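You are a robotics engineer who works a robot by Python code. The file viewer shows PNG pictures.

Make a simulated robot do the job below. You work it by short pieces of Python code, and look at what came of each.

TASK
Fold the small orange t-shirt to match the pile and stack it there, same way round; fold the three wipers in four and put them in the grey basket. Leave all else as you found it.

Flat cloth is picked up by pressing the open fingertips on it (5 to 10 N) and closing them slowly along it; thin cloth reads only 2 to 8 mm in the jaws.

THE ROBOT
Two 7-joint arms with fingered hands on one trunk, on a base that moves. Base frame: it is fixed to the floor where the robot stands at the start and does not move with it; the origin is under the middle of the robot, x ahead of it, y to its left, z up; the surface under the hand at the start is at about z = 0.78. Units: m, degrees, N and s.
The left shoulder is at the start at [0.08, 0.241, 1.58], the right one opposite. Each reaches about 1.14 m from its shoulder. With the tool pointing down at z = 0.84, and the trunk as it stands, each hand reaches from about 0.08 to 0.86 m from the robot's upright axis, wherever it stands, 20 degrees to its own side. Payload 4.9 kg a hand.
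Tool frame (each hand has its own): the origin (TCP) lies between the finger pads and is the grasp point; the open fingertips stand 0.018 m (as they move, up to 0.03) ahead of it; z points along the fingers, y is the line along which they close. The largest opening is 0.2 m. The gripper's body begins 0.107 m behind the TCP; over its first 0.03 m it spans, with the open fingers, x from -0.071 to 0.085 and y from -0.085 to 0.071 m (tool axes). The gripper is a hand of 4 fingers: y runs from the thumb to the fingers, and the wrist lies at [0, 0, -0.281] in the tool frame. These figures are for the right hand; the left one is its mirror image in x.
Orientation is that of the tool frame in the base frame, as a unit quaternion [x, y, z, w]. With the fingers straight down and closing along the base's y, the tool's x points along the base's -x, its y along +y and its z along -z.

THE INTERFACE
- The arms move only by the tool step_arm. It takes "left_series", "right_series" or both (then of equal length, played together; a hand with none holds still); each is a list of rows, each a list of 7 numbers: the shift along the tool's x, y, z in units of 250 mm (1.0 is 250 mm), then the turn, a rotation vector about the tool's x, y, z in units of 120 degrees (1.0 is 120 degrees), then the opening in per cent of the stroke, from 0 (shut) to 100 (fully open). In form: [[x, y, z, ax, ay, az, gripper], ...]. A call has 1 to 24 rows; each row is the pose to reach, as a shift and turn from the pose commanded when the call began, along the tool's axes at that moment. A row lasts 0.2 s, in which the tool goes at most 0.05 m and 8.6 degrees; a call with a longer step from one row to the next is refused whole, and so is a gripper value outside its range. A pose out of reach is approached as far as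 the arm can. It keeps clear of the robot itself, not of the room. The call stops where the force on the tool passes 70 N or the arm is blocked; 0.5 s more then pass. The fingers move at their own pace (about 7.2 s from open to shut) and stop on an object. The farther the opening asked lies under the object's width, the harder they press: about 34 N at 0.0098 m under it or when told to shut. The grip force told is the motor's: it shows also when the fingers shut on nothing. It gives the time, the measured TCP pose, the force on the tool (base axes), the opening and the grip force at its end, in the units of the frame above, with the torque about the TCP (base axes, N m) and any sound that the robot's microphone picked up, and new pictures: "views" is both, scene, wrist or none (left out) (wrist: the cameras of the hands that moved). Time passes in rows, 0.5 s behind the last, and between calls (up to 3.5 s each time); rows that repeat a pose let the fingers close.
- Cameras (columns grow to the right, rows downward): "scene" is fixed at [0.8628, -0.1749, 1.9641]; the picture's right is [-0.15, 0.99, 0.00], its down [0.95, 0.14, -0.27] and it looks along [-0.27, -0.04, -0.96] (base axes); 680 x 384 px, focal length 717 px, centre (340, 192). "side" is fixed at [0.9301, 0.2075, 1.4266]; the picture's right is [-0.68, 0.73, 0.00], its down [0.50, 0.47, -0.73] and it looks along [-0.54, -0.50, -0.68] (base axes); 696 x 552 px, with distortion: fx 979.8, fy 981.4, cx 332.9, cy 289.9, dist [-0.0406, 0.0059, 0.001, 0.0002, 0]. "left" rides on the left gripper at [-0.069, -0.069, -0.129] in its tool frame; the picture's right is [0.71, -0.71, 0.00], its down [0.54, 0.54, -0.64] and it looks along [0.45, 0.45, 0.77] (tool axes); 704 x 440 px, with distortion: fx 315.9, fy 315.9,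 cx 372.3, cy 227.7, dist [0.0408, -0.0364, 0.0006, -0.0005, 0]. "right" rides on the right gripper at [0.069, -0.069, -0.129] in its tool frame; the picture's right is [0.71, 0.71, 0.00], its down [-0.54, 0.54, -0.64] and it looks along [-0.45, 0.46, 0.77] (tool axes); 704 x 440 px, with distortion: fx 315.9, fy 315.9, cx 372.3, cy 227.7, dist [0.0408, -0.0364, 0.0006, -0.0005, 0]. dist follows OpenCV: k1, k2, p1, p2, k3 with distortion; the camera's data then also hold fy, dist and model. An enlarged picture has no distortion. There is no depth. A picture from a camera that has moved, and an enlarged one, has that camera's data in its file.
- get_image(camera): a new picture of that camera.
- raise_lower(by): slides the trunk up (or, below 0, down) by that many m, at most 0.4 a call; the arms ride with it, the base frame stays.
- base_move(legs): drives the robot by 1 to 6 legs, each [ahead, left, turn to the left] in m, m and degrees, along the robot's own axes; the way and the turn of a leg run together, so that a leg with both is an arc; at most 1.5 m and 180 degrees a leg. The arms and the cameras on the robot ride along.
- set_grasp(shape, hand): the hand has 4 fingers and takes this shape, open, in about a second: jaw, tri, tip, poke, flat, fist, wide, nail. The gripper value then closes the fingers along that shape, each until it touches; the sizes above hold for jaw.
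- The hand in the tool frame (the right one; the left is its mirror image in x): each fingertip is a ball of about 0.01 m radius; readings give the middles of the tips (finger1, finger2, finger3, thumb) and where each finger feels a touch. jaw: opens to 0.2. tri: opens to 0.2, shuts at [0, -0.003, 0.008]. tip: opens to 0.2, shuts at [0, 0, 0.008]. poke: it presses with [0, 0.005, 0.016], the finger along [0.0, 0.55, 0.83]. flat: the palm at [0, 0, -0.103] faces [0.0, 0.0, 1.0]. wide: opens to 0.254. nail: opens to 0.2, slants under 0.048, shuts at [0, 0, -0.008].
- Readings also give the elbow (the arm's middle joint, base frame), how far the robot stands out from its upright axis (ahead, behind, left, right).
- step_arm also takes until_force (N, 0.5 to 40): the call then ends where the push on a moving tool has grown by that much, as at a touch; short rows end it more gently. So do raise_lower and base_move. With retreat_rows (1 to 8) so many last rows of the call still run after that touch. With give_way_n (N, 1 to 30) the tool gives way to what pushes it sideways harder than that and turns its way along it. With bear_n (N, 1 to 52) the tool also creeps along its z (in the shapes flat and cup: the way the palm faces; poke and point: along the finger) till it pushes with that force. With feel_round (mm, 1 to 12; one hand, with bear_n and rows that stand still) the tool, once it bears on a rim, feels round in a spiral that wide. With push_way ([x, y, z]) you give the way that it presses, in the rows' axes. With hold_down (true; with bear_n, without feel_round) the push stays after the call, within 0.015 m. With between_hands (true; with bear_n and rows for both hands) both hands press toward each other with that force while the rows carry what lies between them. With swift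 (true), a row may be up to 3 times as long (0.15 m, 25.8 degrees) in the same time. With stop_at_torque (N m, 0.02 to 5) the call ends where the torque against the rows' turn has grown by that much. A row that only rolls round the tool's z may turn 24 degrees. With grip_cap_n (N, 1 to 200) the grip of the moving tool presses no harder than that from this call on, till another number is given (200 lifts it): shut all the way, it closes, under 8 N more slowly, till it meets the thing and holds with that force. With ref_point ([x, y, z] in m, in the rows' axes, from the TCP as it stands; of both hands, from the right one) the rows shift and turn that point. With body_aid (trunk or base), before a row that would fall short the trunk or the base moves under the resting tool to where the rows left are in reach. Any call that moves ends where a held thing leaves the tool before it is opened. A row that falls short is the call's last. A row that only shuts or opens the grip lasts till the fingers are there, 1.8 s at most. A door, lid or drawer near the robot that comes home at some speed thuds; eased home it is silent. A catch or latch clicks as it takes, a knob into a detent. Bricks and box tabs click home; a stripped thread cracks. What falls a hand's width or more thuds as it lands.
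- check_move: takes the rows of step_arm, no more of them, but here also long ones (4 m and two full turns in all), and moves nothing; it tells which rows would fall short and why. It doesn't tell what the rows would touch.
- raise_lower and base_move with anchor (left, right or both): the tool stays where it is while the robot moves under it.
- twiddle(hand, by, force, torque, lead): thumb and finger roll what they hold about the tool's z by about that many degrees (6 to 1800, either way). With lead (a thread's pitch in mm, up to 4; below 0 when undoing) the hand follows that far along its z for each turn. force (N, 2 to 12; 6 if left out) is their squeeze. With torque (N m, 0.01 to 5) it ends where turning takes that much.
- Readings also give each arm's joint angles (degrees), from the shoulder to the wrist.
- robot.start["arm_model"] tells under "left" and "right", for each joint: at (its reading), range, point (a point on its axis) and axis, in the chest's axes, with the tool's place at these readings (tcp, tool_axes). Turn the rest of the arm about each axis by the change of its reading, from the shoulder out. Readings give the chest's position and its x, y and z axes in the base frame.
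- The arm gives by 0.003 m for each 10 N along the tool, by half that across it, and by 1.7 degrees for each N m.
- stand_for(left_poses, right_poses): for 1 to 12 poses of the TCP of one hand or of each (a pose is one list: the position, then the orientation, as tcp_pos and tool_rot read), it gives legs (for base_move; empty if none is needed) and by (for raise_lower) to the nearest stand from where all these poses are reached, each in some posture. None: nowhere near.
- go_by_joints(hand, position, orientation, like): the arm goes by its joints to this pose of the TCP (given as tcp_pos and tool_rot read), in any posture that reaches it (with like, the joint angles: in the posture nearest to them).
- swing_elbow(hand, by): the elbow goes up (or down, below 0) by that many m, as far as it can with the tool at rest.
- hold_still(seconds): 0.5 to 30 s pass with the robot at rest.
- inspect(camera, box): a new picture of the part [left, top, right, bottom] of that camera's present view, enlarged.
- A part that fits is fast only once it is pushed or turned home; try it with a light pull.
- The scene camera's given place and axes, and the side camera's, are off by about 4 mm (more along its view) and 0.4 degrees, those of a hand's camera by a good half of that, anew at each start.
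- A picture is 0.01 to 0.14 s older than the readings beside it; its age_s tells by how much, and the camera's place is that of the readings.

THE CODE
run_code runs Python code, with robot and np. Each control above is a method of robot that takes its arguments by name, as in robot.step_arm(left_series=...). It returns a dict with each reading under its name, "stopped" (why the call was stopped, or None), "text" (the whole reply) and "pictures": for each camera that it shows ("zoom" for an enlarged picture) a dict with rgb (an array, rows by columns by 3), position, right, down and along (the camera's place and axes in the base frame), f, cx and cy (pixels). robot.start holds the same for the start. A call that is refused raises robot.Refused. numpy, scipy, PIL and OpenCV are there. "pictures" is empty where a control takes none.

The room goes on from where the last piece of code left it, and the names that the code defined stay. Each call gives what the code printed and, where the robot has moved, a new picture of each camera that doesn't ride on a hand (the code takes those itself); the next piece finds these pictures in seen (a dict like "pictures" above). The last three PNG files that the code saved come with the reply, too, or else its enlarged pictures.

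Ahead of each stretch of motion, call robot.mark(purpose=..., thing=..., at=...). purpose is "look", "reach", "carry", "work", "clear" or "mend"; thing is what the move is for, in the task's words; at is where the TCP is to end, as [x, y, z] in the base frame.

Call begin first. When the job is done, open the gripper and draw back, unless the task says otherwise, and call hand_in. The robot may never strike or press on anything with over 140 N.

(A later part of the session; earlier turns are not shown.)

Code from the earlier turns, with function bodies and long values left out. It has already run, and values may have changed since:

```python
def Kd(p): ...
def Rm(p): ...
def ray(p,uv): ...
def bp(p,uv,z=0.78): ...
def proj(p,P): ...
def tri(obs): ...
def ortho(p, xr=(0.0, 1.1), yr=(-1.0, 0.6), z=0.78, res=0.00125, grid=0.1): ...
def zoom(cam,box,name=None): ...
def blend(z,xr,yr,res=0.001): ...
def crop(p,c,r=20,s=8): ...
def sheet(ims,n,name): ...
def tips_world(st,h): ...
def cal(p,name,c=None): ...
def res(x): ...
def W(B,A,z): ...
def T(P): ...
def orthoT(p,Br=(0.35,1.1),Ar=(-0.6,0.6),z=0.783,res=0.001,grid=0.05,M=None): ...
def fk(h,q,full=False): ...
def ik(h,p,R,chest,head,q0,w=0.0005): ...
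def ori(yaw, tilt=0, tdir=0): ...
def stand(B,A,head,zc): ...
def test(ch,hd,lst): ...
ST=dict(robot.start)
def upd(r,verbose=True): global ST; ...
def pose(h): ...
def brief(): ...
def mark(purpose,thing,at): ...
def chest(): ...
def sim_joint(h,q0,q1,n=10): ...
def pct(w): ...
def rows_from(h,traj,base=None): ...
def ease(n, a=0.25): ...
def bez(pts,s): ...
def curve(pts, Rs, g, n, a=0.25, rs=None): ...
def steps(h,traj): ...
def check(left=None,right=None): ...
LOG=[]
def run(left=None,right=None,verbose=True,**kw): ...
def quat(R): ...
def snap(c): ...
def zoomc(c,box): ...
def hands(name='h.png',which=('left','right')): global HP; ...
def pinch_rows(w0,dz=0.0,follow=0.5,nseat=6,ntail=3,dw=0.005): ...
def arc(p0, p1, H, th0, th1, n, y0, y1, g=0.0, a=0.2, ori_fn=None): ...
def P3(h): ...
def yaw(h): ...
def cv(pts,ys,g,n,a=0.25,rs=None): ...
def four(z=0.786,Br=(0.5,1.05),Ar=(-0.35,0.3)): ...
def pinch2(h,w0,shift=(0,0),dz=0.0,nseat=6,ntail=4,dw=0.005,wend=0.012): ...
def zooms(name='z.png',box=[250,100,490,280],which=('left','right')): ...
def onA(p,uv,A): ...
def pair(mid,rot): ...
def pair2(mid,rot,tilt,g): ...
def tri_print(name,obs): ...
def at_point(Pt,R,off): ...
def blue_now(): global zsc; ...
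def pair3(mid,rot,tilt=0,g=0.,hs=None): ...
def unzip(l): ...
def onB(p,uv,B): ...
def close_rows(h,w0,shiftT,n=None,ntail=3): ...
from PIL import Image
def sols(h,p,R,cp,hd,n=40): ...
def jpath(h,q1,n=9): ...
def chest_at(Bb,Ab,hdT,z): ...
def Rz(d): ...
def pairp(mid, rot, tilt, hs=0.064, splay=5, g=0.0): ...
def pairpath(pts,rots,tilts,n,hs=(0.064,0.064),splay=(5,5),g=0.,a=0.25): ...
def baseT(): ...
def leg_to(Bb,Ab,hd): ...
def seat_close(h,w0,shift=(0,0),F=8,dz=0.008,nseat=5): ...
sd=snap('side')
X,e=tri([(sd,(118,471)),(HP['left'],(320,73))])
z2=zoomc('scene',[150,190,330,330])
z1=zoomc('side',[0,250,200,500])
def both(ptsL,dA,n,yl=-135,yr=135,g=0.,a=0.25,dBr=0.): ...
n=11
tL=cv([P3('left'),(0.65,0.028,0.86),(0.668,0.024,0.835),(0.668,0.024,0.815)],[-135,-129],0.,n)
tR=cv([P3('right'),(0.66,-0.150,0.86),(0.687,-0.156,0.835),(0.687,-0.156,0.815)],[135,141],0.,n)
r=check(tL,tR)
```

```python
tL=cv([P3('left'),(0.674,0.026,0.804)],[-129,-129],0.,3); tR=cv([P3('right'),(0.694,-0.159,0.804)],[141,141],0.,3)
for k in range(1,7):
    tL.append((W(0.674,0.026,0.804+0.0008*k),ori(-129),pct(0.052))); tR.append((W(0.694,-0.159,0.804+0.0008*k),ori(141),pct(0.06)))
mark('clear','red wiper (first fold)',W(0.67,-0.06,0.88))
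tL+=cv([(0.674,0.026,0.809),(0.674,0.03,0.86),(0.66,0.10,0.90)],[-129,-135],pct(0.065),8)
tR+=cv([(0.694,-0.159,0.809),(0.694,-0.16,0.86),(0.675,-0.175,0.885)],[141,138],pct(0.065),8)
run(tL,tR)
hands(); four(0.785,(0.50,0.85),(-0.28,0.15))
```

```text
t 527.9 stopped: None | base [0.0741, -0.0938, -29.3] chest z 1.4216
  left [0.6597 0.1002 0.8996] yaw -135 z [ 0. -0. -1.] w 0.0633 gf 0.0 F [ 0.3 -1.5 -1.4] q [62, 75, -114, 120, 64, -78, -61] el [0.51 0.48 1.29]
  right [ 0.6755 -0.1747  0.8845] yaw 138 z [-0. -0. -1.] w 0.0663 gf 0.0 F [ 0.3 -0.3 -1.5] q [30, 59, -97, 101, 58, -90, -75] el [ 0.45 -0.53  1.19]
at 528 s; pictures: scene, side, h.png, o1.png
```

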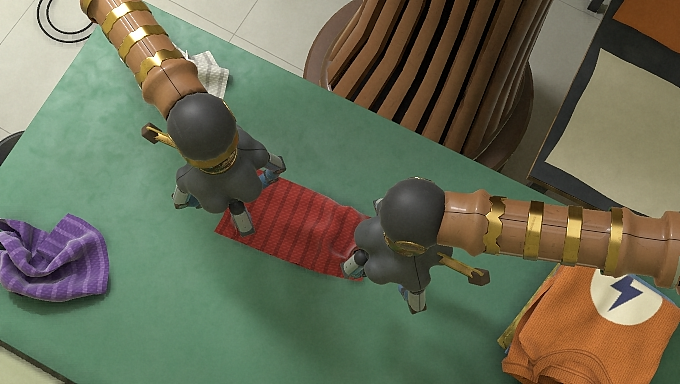

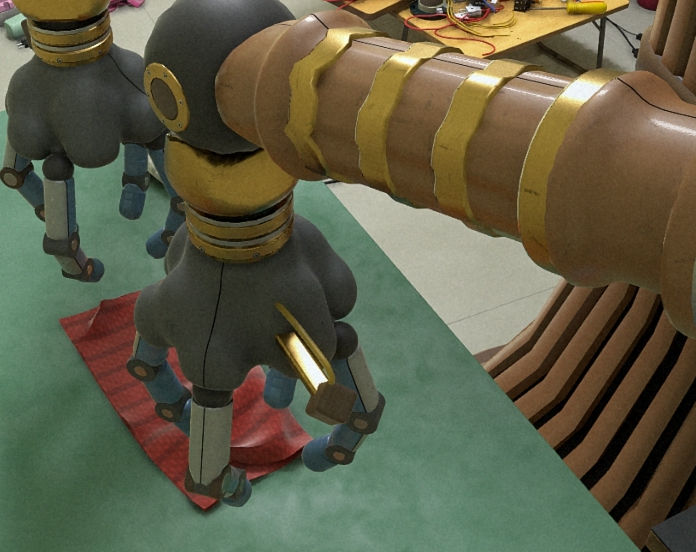

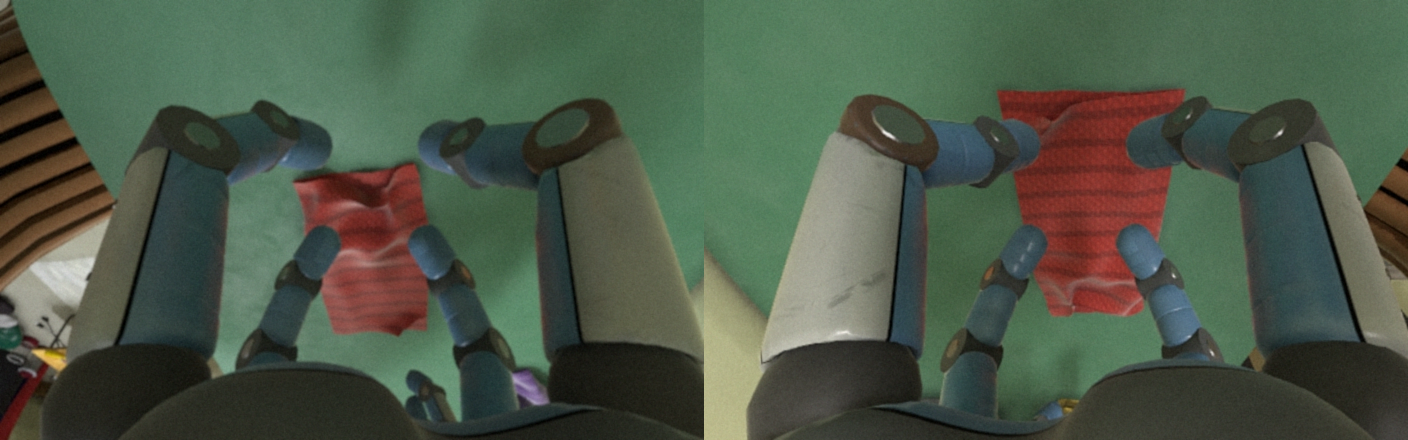

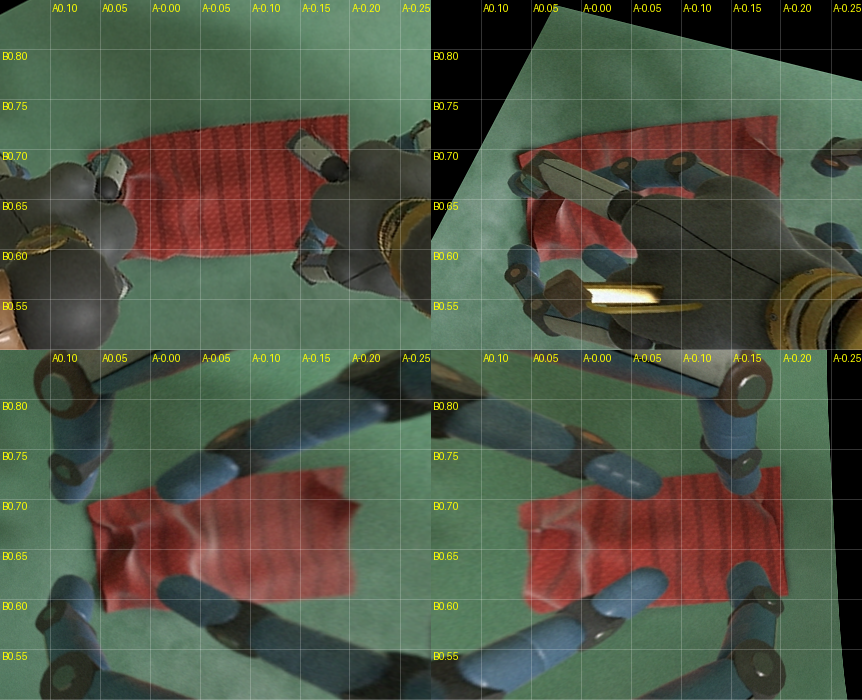

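```python
zl=zoomc('left',[240,145,490,350]); zr=zoomc('right',[270,70,510,230]); zs_=zoomc('side',[30,270,330,530]); zc=zoomc('scene',[200,160,380,300])
sheet([Image.fromarray(x['rgb']) for x in(zl,zr,zs_,zc)],2,'z1.png')
```

```text
at 528 s; pictures: z1.png
```

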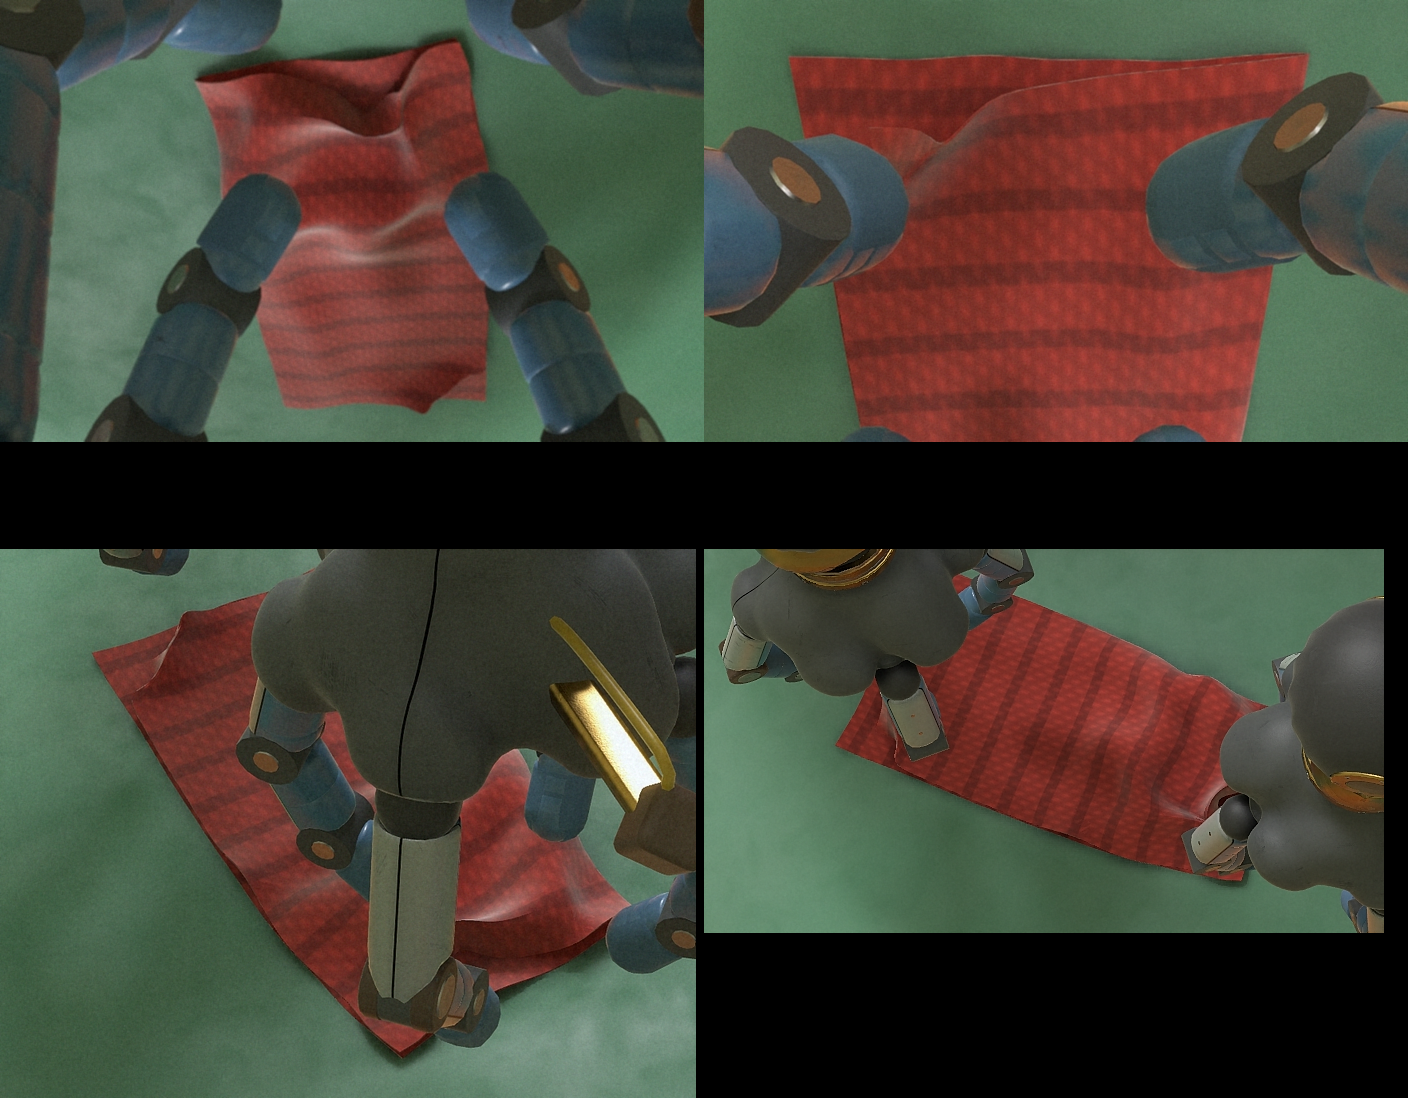

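```python
def seat_close(h,w0,shift=(0,0),F=9,dz=0.007,nseat=4):
    rows=[[0,0,min(1,(k+1)/3)*dz/0.25,0,0,0,pct(w0)] for k in range(nseat)]
    r=upd(robot.step_arm(**{h+'_series':rows},bear_n=F),False); LOG.append(r['text'])
    print('seat',P3(h).round(4),ST[h+'_wrist_force'])
    if ST[h+'_wrist_force'][2]<4.5: return False
    w=w0
    for it in range(3):
        rows=pinch2(h,w,shift=shift if it==0 else (0,0),nseat=0,ntail=2)
        for k,rw in enumerate(rows): rw[2]=min(1,(k+1)/8)*0.002/0.25
        r=upd(robot.step_arm(**{h+'_series':rows},bear_n=F),False); LOG.append(r['text'])
        print(r['stopped'],ST[h+'_gripper_width'],ST[h+'_gripper_force'])
        if not r['stopped'] or 'left the tool' not in r['stopped']: break
        w=max(0.015,ST[h+'_gripper_width']-0.002)
    brief(); return True
mark('reach','red wiper (end of the strip)',W(0.665,-0.162,0.80))
n=18
tL=cv([P3('left'),(0.66,-0.05,0.90),(0.665,-0.163,0.89),(0.665,-0.163,0.805)],[-135,-43,-43],pct(0.07),n,rs=[0,0.85,1])
tR=cv([P3('right'),(0.66,-0.30,0.94),(0.58,-0.42,0.97)],[138,135],pct(0.06),11); tR+=[tR[-1]]*(n-11)
r=check(tL,tR)
if 'every row' in r['text'] and steps('left',tL)[1]<8.6:
    run(tL,tR,verbose=False)
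    seat_close('left',0.07,shift=(0,0.006))
hands()
z1=zoomc('side',[30,230,330,530]); Image.fromarray(z1['rgb']).save('z1.png')
```

```text
left max step (np.float64(0.0209), np.float64(7.3))
right max step (np.float64(0.0309), np.float64(0.3))
every row is in reach
left fingertips at the last pose, as now bent (base frame): [[0.538, -0.39, 0.795], [0.595, -0.408, 0.796], [0.613, -0.351, 0.795], [0.556, -0.333, 0.796]]
right fingertips at the last pose, as now bent (base frame): [[0.374, -0.604, 0.962], [0.393, -0.548, 0.962], [0.449, -0.567, 0.962], [0.43, -0.623, 0.962]]
seat [ 0.6651 -0.163   0.8004] [-0.6, 0.4, 9.7]
None 0.0281 24.8
t 540.1 stopped: None | base [0.0741, -0.0938, -29.3] chest z 1.4226
  left [ 0.6649 -0.1574  0.7953] yaw -43 z [-0. -0. -1.] w 0.0281 gf 24.8 F [ 1.5 -1.8  9.2] q [31, 46, -95, 94, 46, -89, 33] el [0.53 0.24 1.11]
  right [ 0.58   -0.4198  0.97  ] yaw 135 z [ 0. -0. -1.] w 0.0592 gf 0.1 F [-0.7  0.8 -1.1] q [66, 68, -101, 123, 65, -93, -87] el [ 0.27 -0.7   1.25]
at 540 s; pictures: scene, side, h.png, z1.png
```

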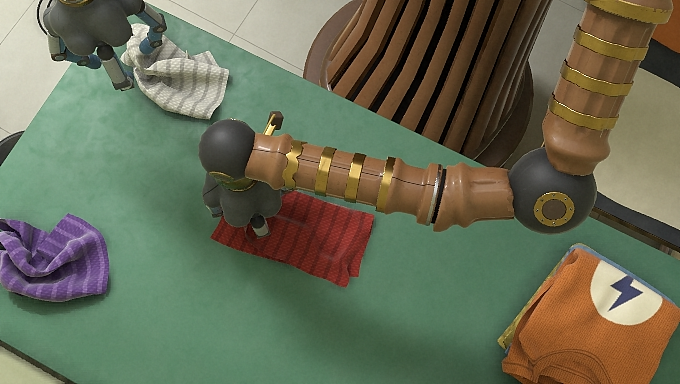

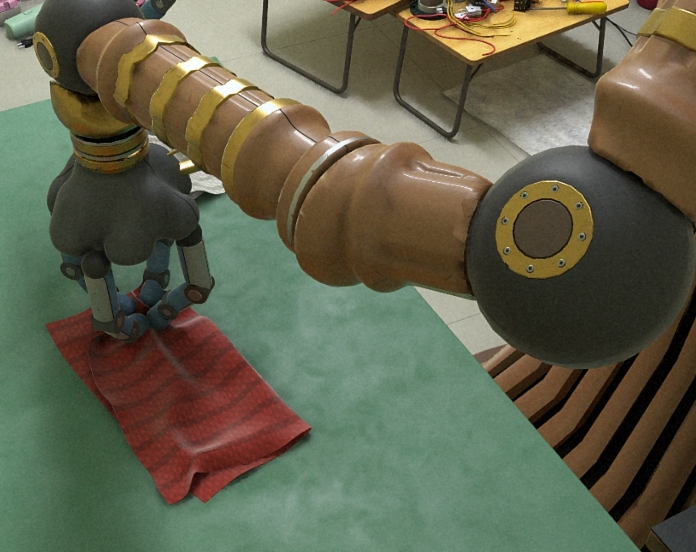

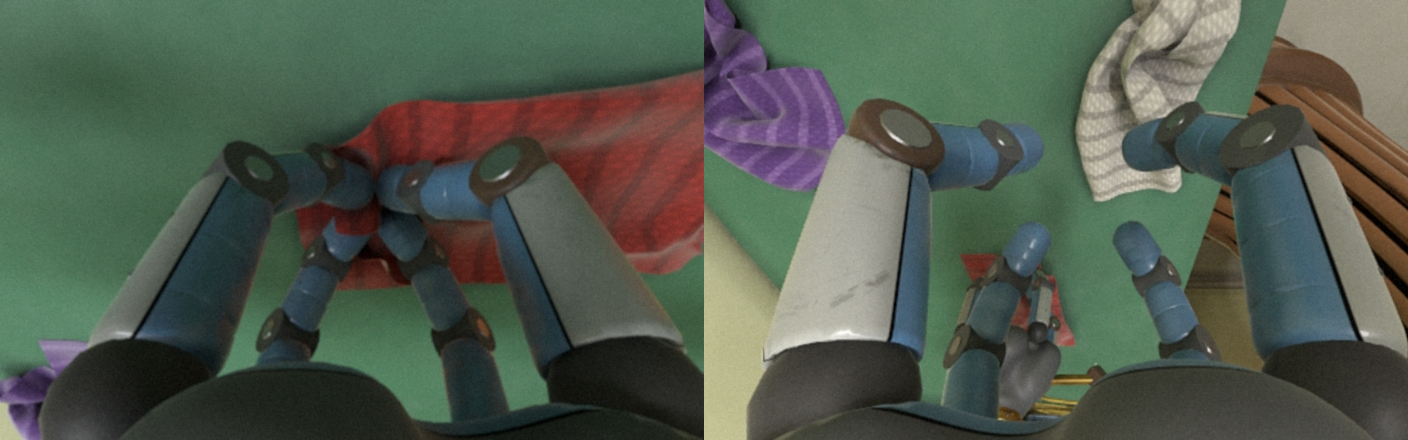

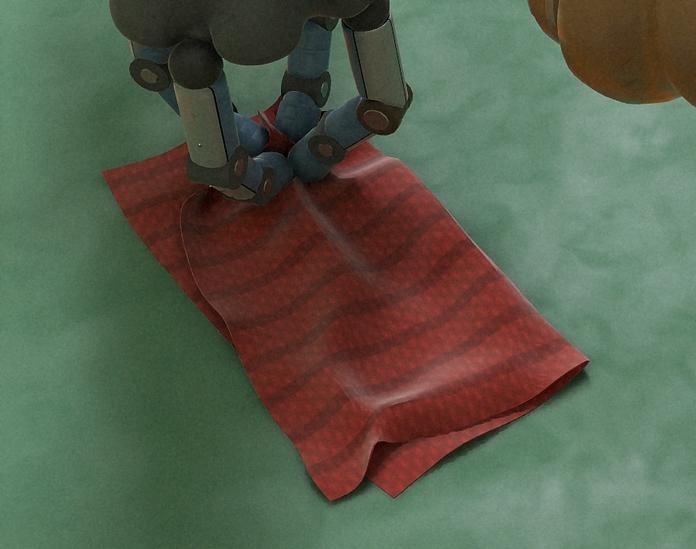

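```python
mark('work','red wiper (second fold)',W(0.663,-0.14,0.835))
tL=cv([P3('left'),(0.665,-0.155,0.82),(0.664,-0.143,0.838)],[pose('left')[1],ori(-43,8,95)],0.,6)
run(tL)
hands(which=('left',))
z1=zoomc('side',[30,230,330,530]); z2=zoomc('left',[200,60,560,330]); z3=zoomc('right',[220,220,420,380])
sheet([Image.fromarray(x['rgb']) for x in(z1,z2,z3)],2,'z1.png')
```

```text
t 541.8 stopped: None | base [0.0741, -0.0938, -29.3] chest z 1.4226
  left [ 0.6638 -0.143   0.8346] yaw -43 z [ 0.01 -0.13 -0.99] w 0.0271 gf 25.2 F [-0.4  0.7  0.2] q [40, 46, -96, 104, 47, -87, 31] el [0.51 0.28 1.11]
  right [ 0.58   -0.4197  0.9701] yaw 135 z [ 0. -0. -1.] w 0.0592 gf 0.0 F [-0.7  0.5 -1.1] q [66, 68, -101, 123, 65, -93, -87] el [ 0.27 -0.7   1.25]
at 542 s; pictures: scene, side, h.png, z1.png
```

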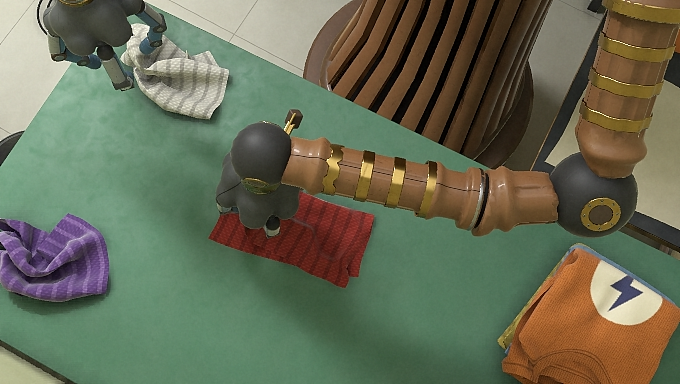

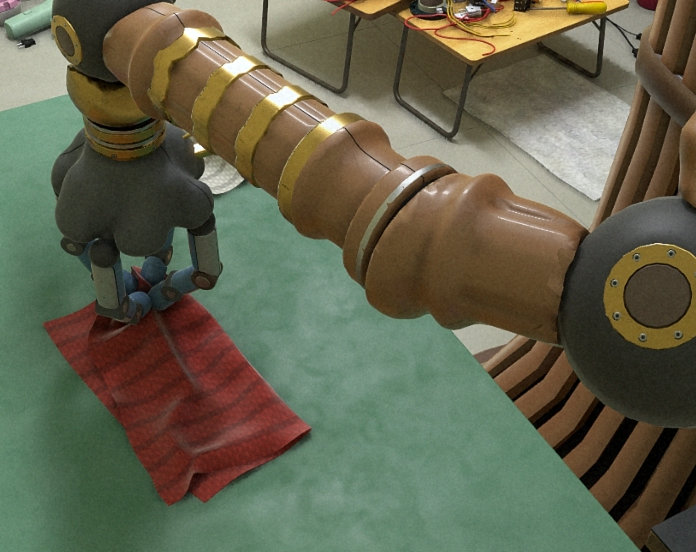

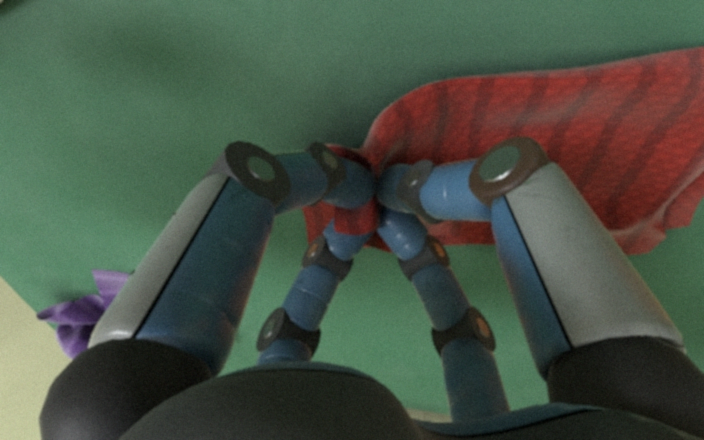

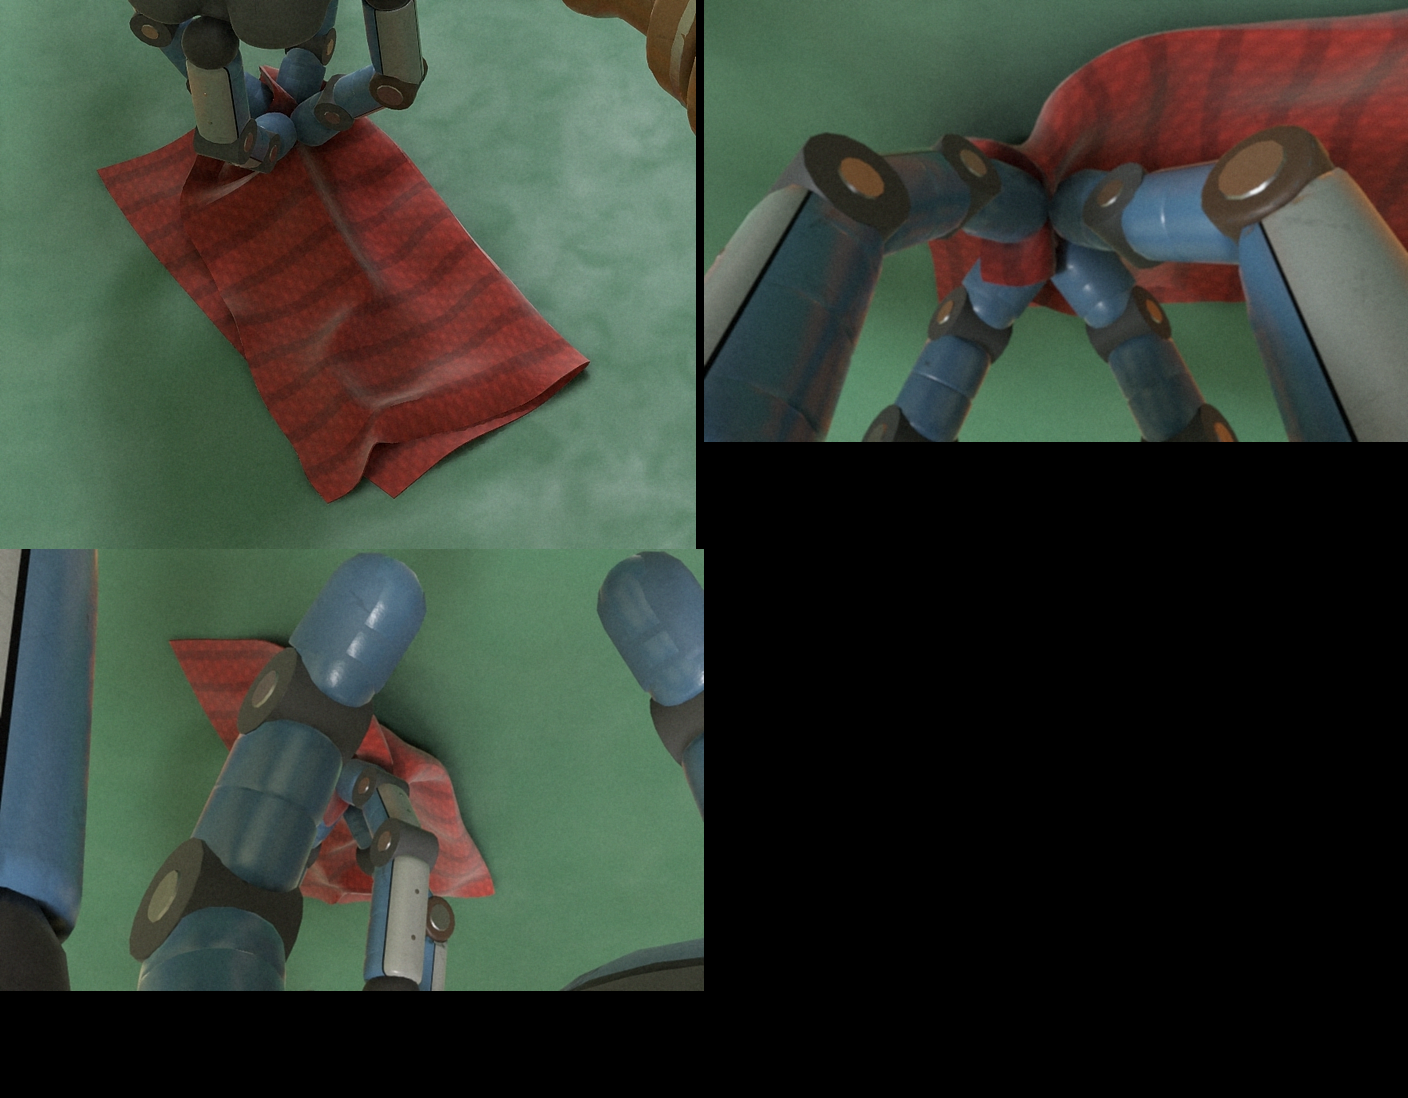

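```python
mark('mend','red wiper (set the top layer back)',W(0.665,-0.163,0.80))
tL=cv([P3('left'),(0.665,-0.157,0.82),(0.665,-0.157,0.799)],[pose('left')[1],ori(-43)],0.,6)
run(tL,verbose=False)
tL=[(W(0.665,-0.157-0.006*k/9,0.799+0.0015*k/9),ori(-43),pct(0.03+0.04*k/9)) for k in range(1,10)]; tL+=[tL[-1]]
run(tL,bear_n=3)
tL=cv([P3('left'),(0.665,-0.163,0.87),(0.65,-0.05,0.89),(0.645,0.02,0.87)],[-43,-60],pct(0.07),10)
run(tL)
hands(); four(0.785,(0.50,0.85),(-0.28,0.15))
```

```text
t 546.5 stopped: None | base [0.0741, -0.0938, -29.3] chest z 1.4221
  left [ 0.6652 -0.1635  0.8009] yaw -43 z [-0. -0. -1.] w 0.0703 gf 0.1 F [0.6 1.6 3.4] q [30, 47, -95, 95, 46, -90, 33] el [0.53 0.23 1.11]
  right [ 0.58   -0.4198  0.9701] yaw 135 z [ 0. -0. -1.] w 0.0592 gf 0.0 F [-0.5  0.  -1. ] q [66, 68, -101, 123, 65, -93, -87] el [ 0.27 -0.7   1.25]
t 548.9 stopped: None | base [0.0741, -0.0938, -29.3] chest z 1.4219
  left [0.6438 0.0207 0.8695] yaw -60 z [ 0.  0. -1.] w 0.0701 gf 0.0 F [-0.9 -1.4 -1.5] q [59, 56, -107, 117, 52, -92, 13] el [0.48 0.41 1.16]
  right [ 0.5803 -0.4192  0.9701] yaw 135 z [ 0. -0. -1.] w 0.0592 gf 0.1 F [ 0.2  0.2 -1.5] q [66, 68, -101, 123, 65, -93, -87] el [ 0.27 -0.7   1.25]
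at 549 s; pictures: scene, side, h.png, o1.png
```

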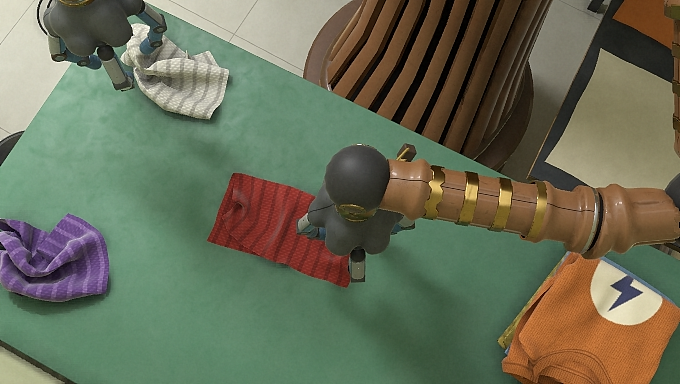

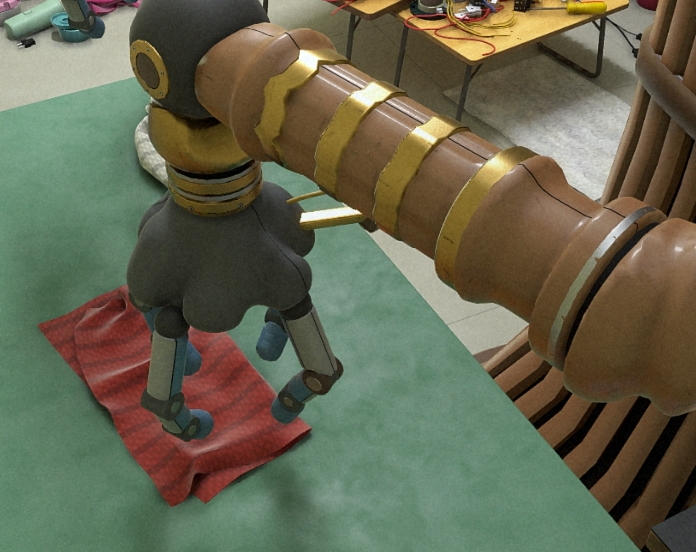

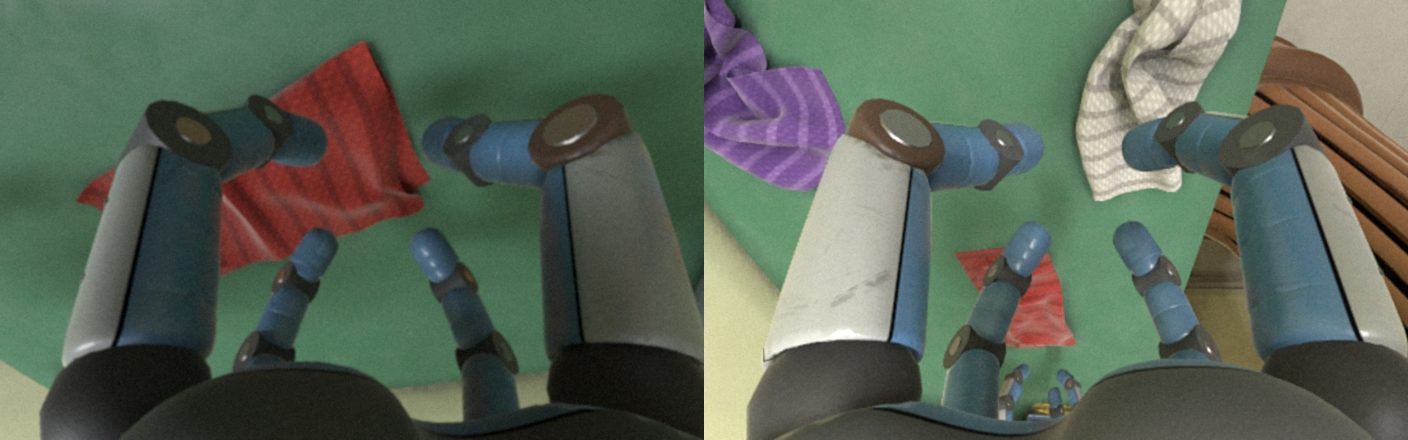

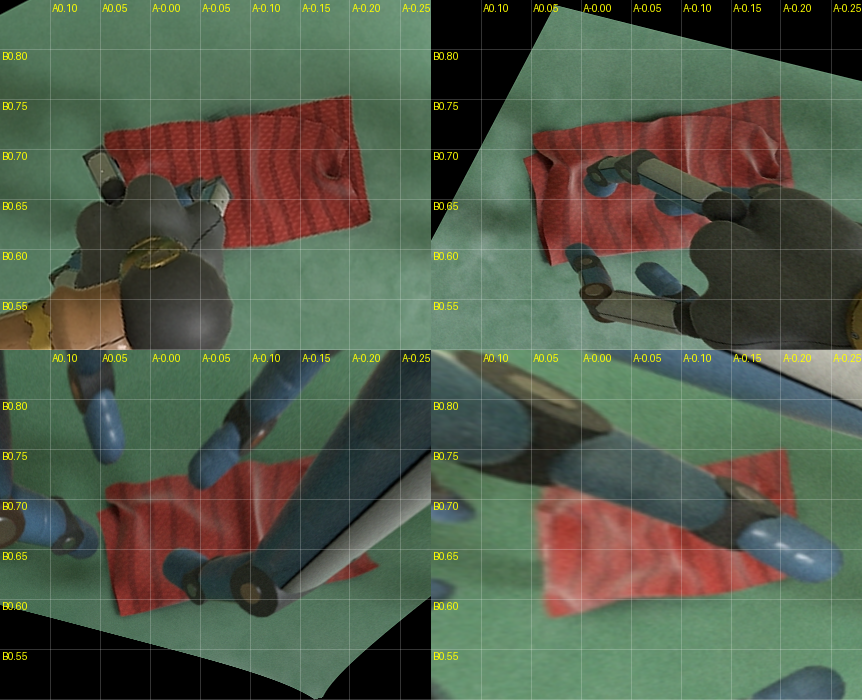

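```python
mark('reach','red wiper (press on the strip)',W(0.647,-0.09,0.80))
n=16
PL=np.array([0.634,-0.007,0.806]); PR=np.array([0.664,-0.176,0.806])
tL=cv([P3('left'),(0.636,0.0,0.87),PL+[0,0,0.04],PL],[-60,-125,-125],pct(0.07),n,rs=[0,0.65,1])
tR=cv([P3('right'),(0.64,-0.26,0.95),PR+[0,0,0.08],PR],[135,145,145],pct(0.07),n,rs=[0,0.65,1])
r=check(tL,tR)
# the slide, checked from here
def slide_traj(PL,PR,yl,yr,ctrl,rot,n,g,z=None):
    c0=(PL+PR)/2; tl=[];tr=[]
    for s in ease(n,0.2):
        c=bez([c0]+[np.array([*p,c0[2]]) for p in ctrl],min(s,1)); Q=Rz(rot*s)
        tl.append((W(*(c+Q@(PL-c0))),ori(yl+rot*s),g)); tr.append((W(*(c+Q@(PR-c0))),ori(yr+rot*s),g))
    return tl,tr
sl,sr=slide_traj(PL,PR,-125,145,[(0.55,-0.10),(0.515,-0.13)],80,20,pct(0.07))
r2=check(tL[::3]+sl,tR[::3]+sr)
print(T(sl[-1][0]),T(sr[-1][0]))
```

```text
left max step (np.float64(0.0059), np.float64(7.6))
right max step (np.float64(0.0252), np.float64(1.2))
every row is in reach
left fingertips at the last pose, as now bent (base frame): [[0.571, -0.177, 0.798], [0.561, -0.24, 0.797], [0.624, -0.25, 0.798], [0.634, -0.187, 0.798]]
right fingertips at the last pose, as now bent (base frame): [[0.539, -0.406, 0.798], [0.548, -0.352, 0.798], [0.602, -0.36, 0.798], [0.594, -0.416, 0.798]]
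left max step (np.float64(0.0178), np.float64(22.8))
right max step (np.float64(0.0756), np.float64(4.7))
every row is in reach
left fingertips at the last pose, as now bent (base frame): [[0.323, -0.283, 0.797], [0.383, -0.304, 0.797], [0.404, -0.244, 0.797], [0.344, -0.223, 0.797]]
right fingertips at the last pose, as now bent (base frame): [[0.543, -0.354, 0.798], [0.491, -0.336, 0.798], [0.509, -0.284, 0.798], [0.562, -0.302, 0.798]]
[ 0.42917902 -0.13009885  0.806     ] [ 0.60082098 -0.12990115  0.806     ]
at 549 s; pictures: scene, side
```

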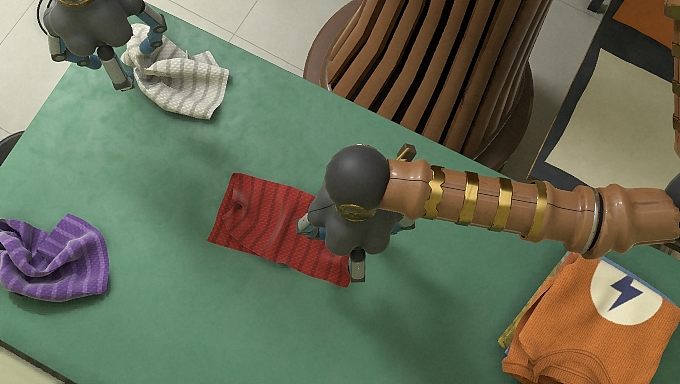

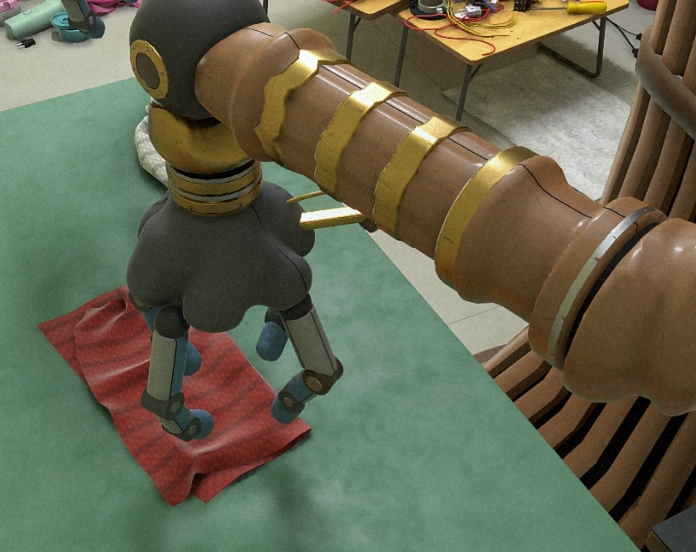

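```python
run(tL,tR,verbose=False)
rows=[[0,0,min(1,(k+1)/3)*0.005/0.25,0,0,0,pct(0.07)] for k in range(4)]
r=upd(robot.step_arm(left_series=rows,right_series=rows,bear_n=4))
mark('work','red wiper (turn it to the table edge)',W(0.429,-0.13,0.80))
PL[2]=P3('left')[2]; PR[2]=P3('right')[2]
sl,sr=slide_traj(PL,PR,-125,145,[(0.55,-0.10),(0.515,-0.13)],80,20,pct(0.07))
run(sl[:9],sr[:9],bear_n=4)
hands(); four(0.783,(0.38,0.80),(-0.33,0.12))
```

```text
t 554.3 stopped: None | base [0.0741, -0.0938, -29.3] chest z 1.422
  left [ 0.6342 -0.0081  0.8009] yaw -125 z [ 0.  0. -1.] w 0.0702 gf 0.0 F [-0.1  0.3  2.7] q [49, 64, -118, 110, 54, -76, -42] el [0.55 0.38 1.21]
  right [ 0.6644 -0.1766  0.8001] yaw 145 z [-0.  0. -1.] w 0.0701 gf 0.1 F [ 0.9 -0.8  6.4] q [30, 55, -102, 95, 54, -83, -84] el [ 0.43 -0.52  1.16]
t 556.9 stopped: None | base [0.0741, -0.0938, -29.3] chest z 1.422
  left [ 0.5129 -0.0426  0.8003] yaw -90 z [ 0.  0. -1.] w 0.0711 gf 0.0 F [1.3 1.3 3.1] q [55, 50, -122, 122, 40, -89, 0] el [0.48 0.37 1.12]
  right [ 0.6353 -0.1635  0.8005] yaw -180 z [-0.   -0.01 -1.  ] w 0.0702 gf 0.1 F [-0.  -1.8  3.5] q [29, 60, -109, 99, 57, -79, -111] el [ 0.45 -0.52  1.19]
at 557 s; pictures: scene, side, h.png, o1.png
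```

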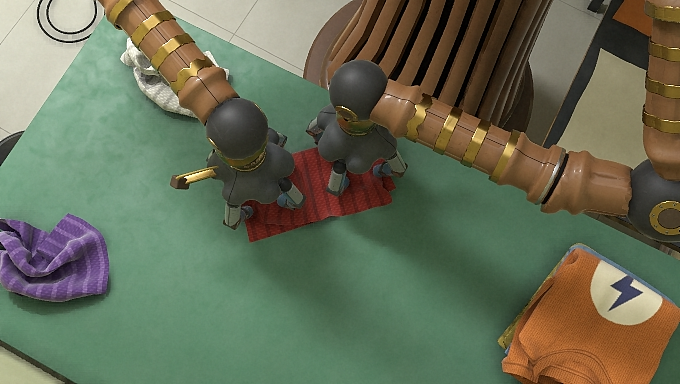

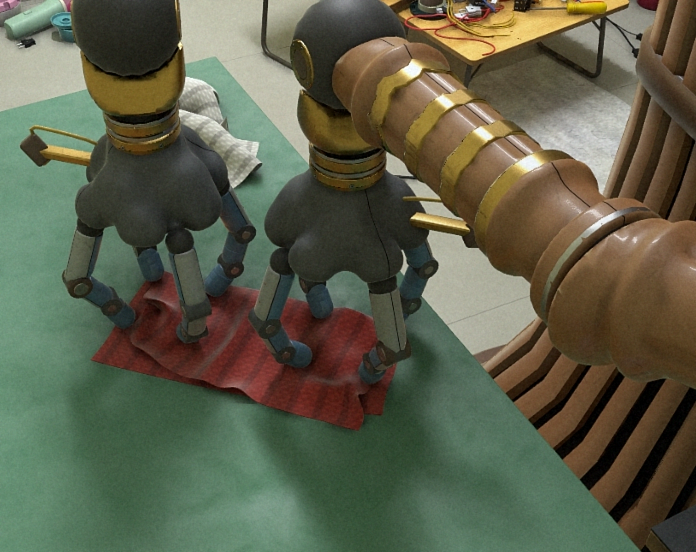

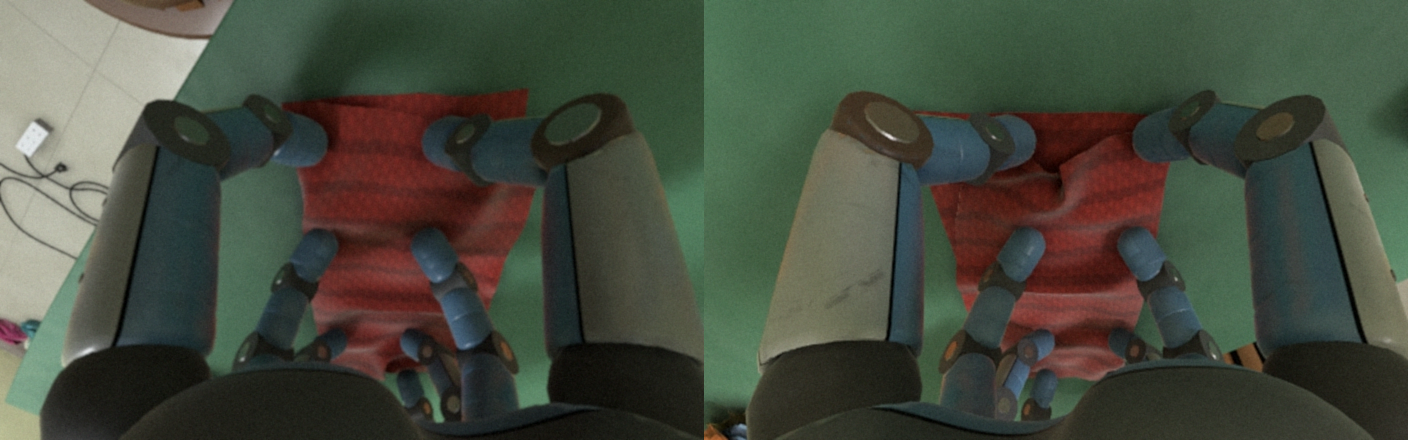

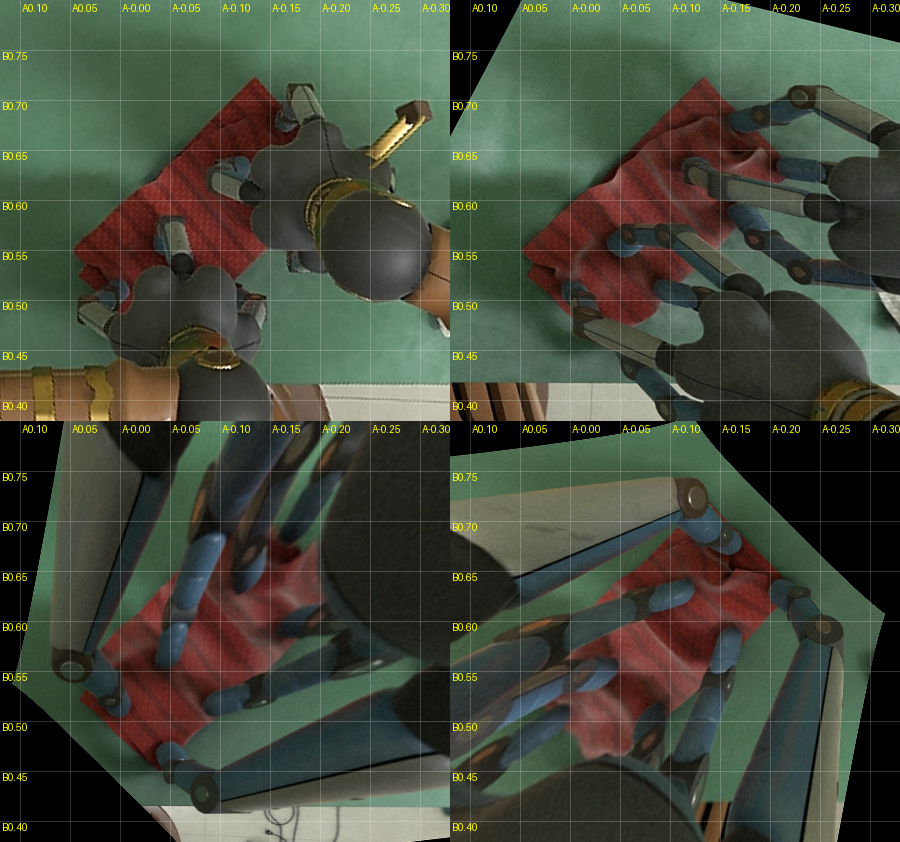

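```python
m=len(sl[9:]); sl2=[];sr2=[]
for k,(a,b) in enumerate(zip(sl[9:],sr[9:])):
    d=(b[0]-a[0]); d[2]=0; d/=np.linalg.norm(d); f=(k+1)/m
    sl2.append((a[0]-d*0.001*f,a[1],a[2])); sr2.append((b[0]+d*0.008*f,b[1],b[2]))
run(sl2,sr2,bear_n=4)
hands(); four(0.783,(0.33,0.75),(-0.33,0.12))
```

```text
t 559.7 stopped: None | base [0.0741, -0.0938, -29.3] chest z 1.422
  left [ 0.4274 -0.1298  0.799 ] yaw -45 z [-0. -0. -1.] w 0.0622 gf 0.3 F [1.5 4.  1.5] q [56, 29, -122, 122, 25, -104, 41] el [0.38 0.28 1.02]
  right [ 0.6083 -0.1313  0.8004] yaw -135 z [ 0. -0. -1.] w 0.0705 gf 0.1 F [-0.9 -1.4  3.9] q [23, 66, -115, 101, 60, -73, -147] el [ 0.49 -0.5   1.23]
at 560 s; pictures: scene, side, h.png, o1.png
```

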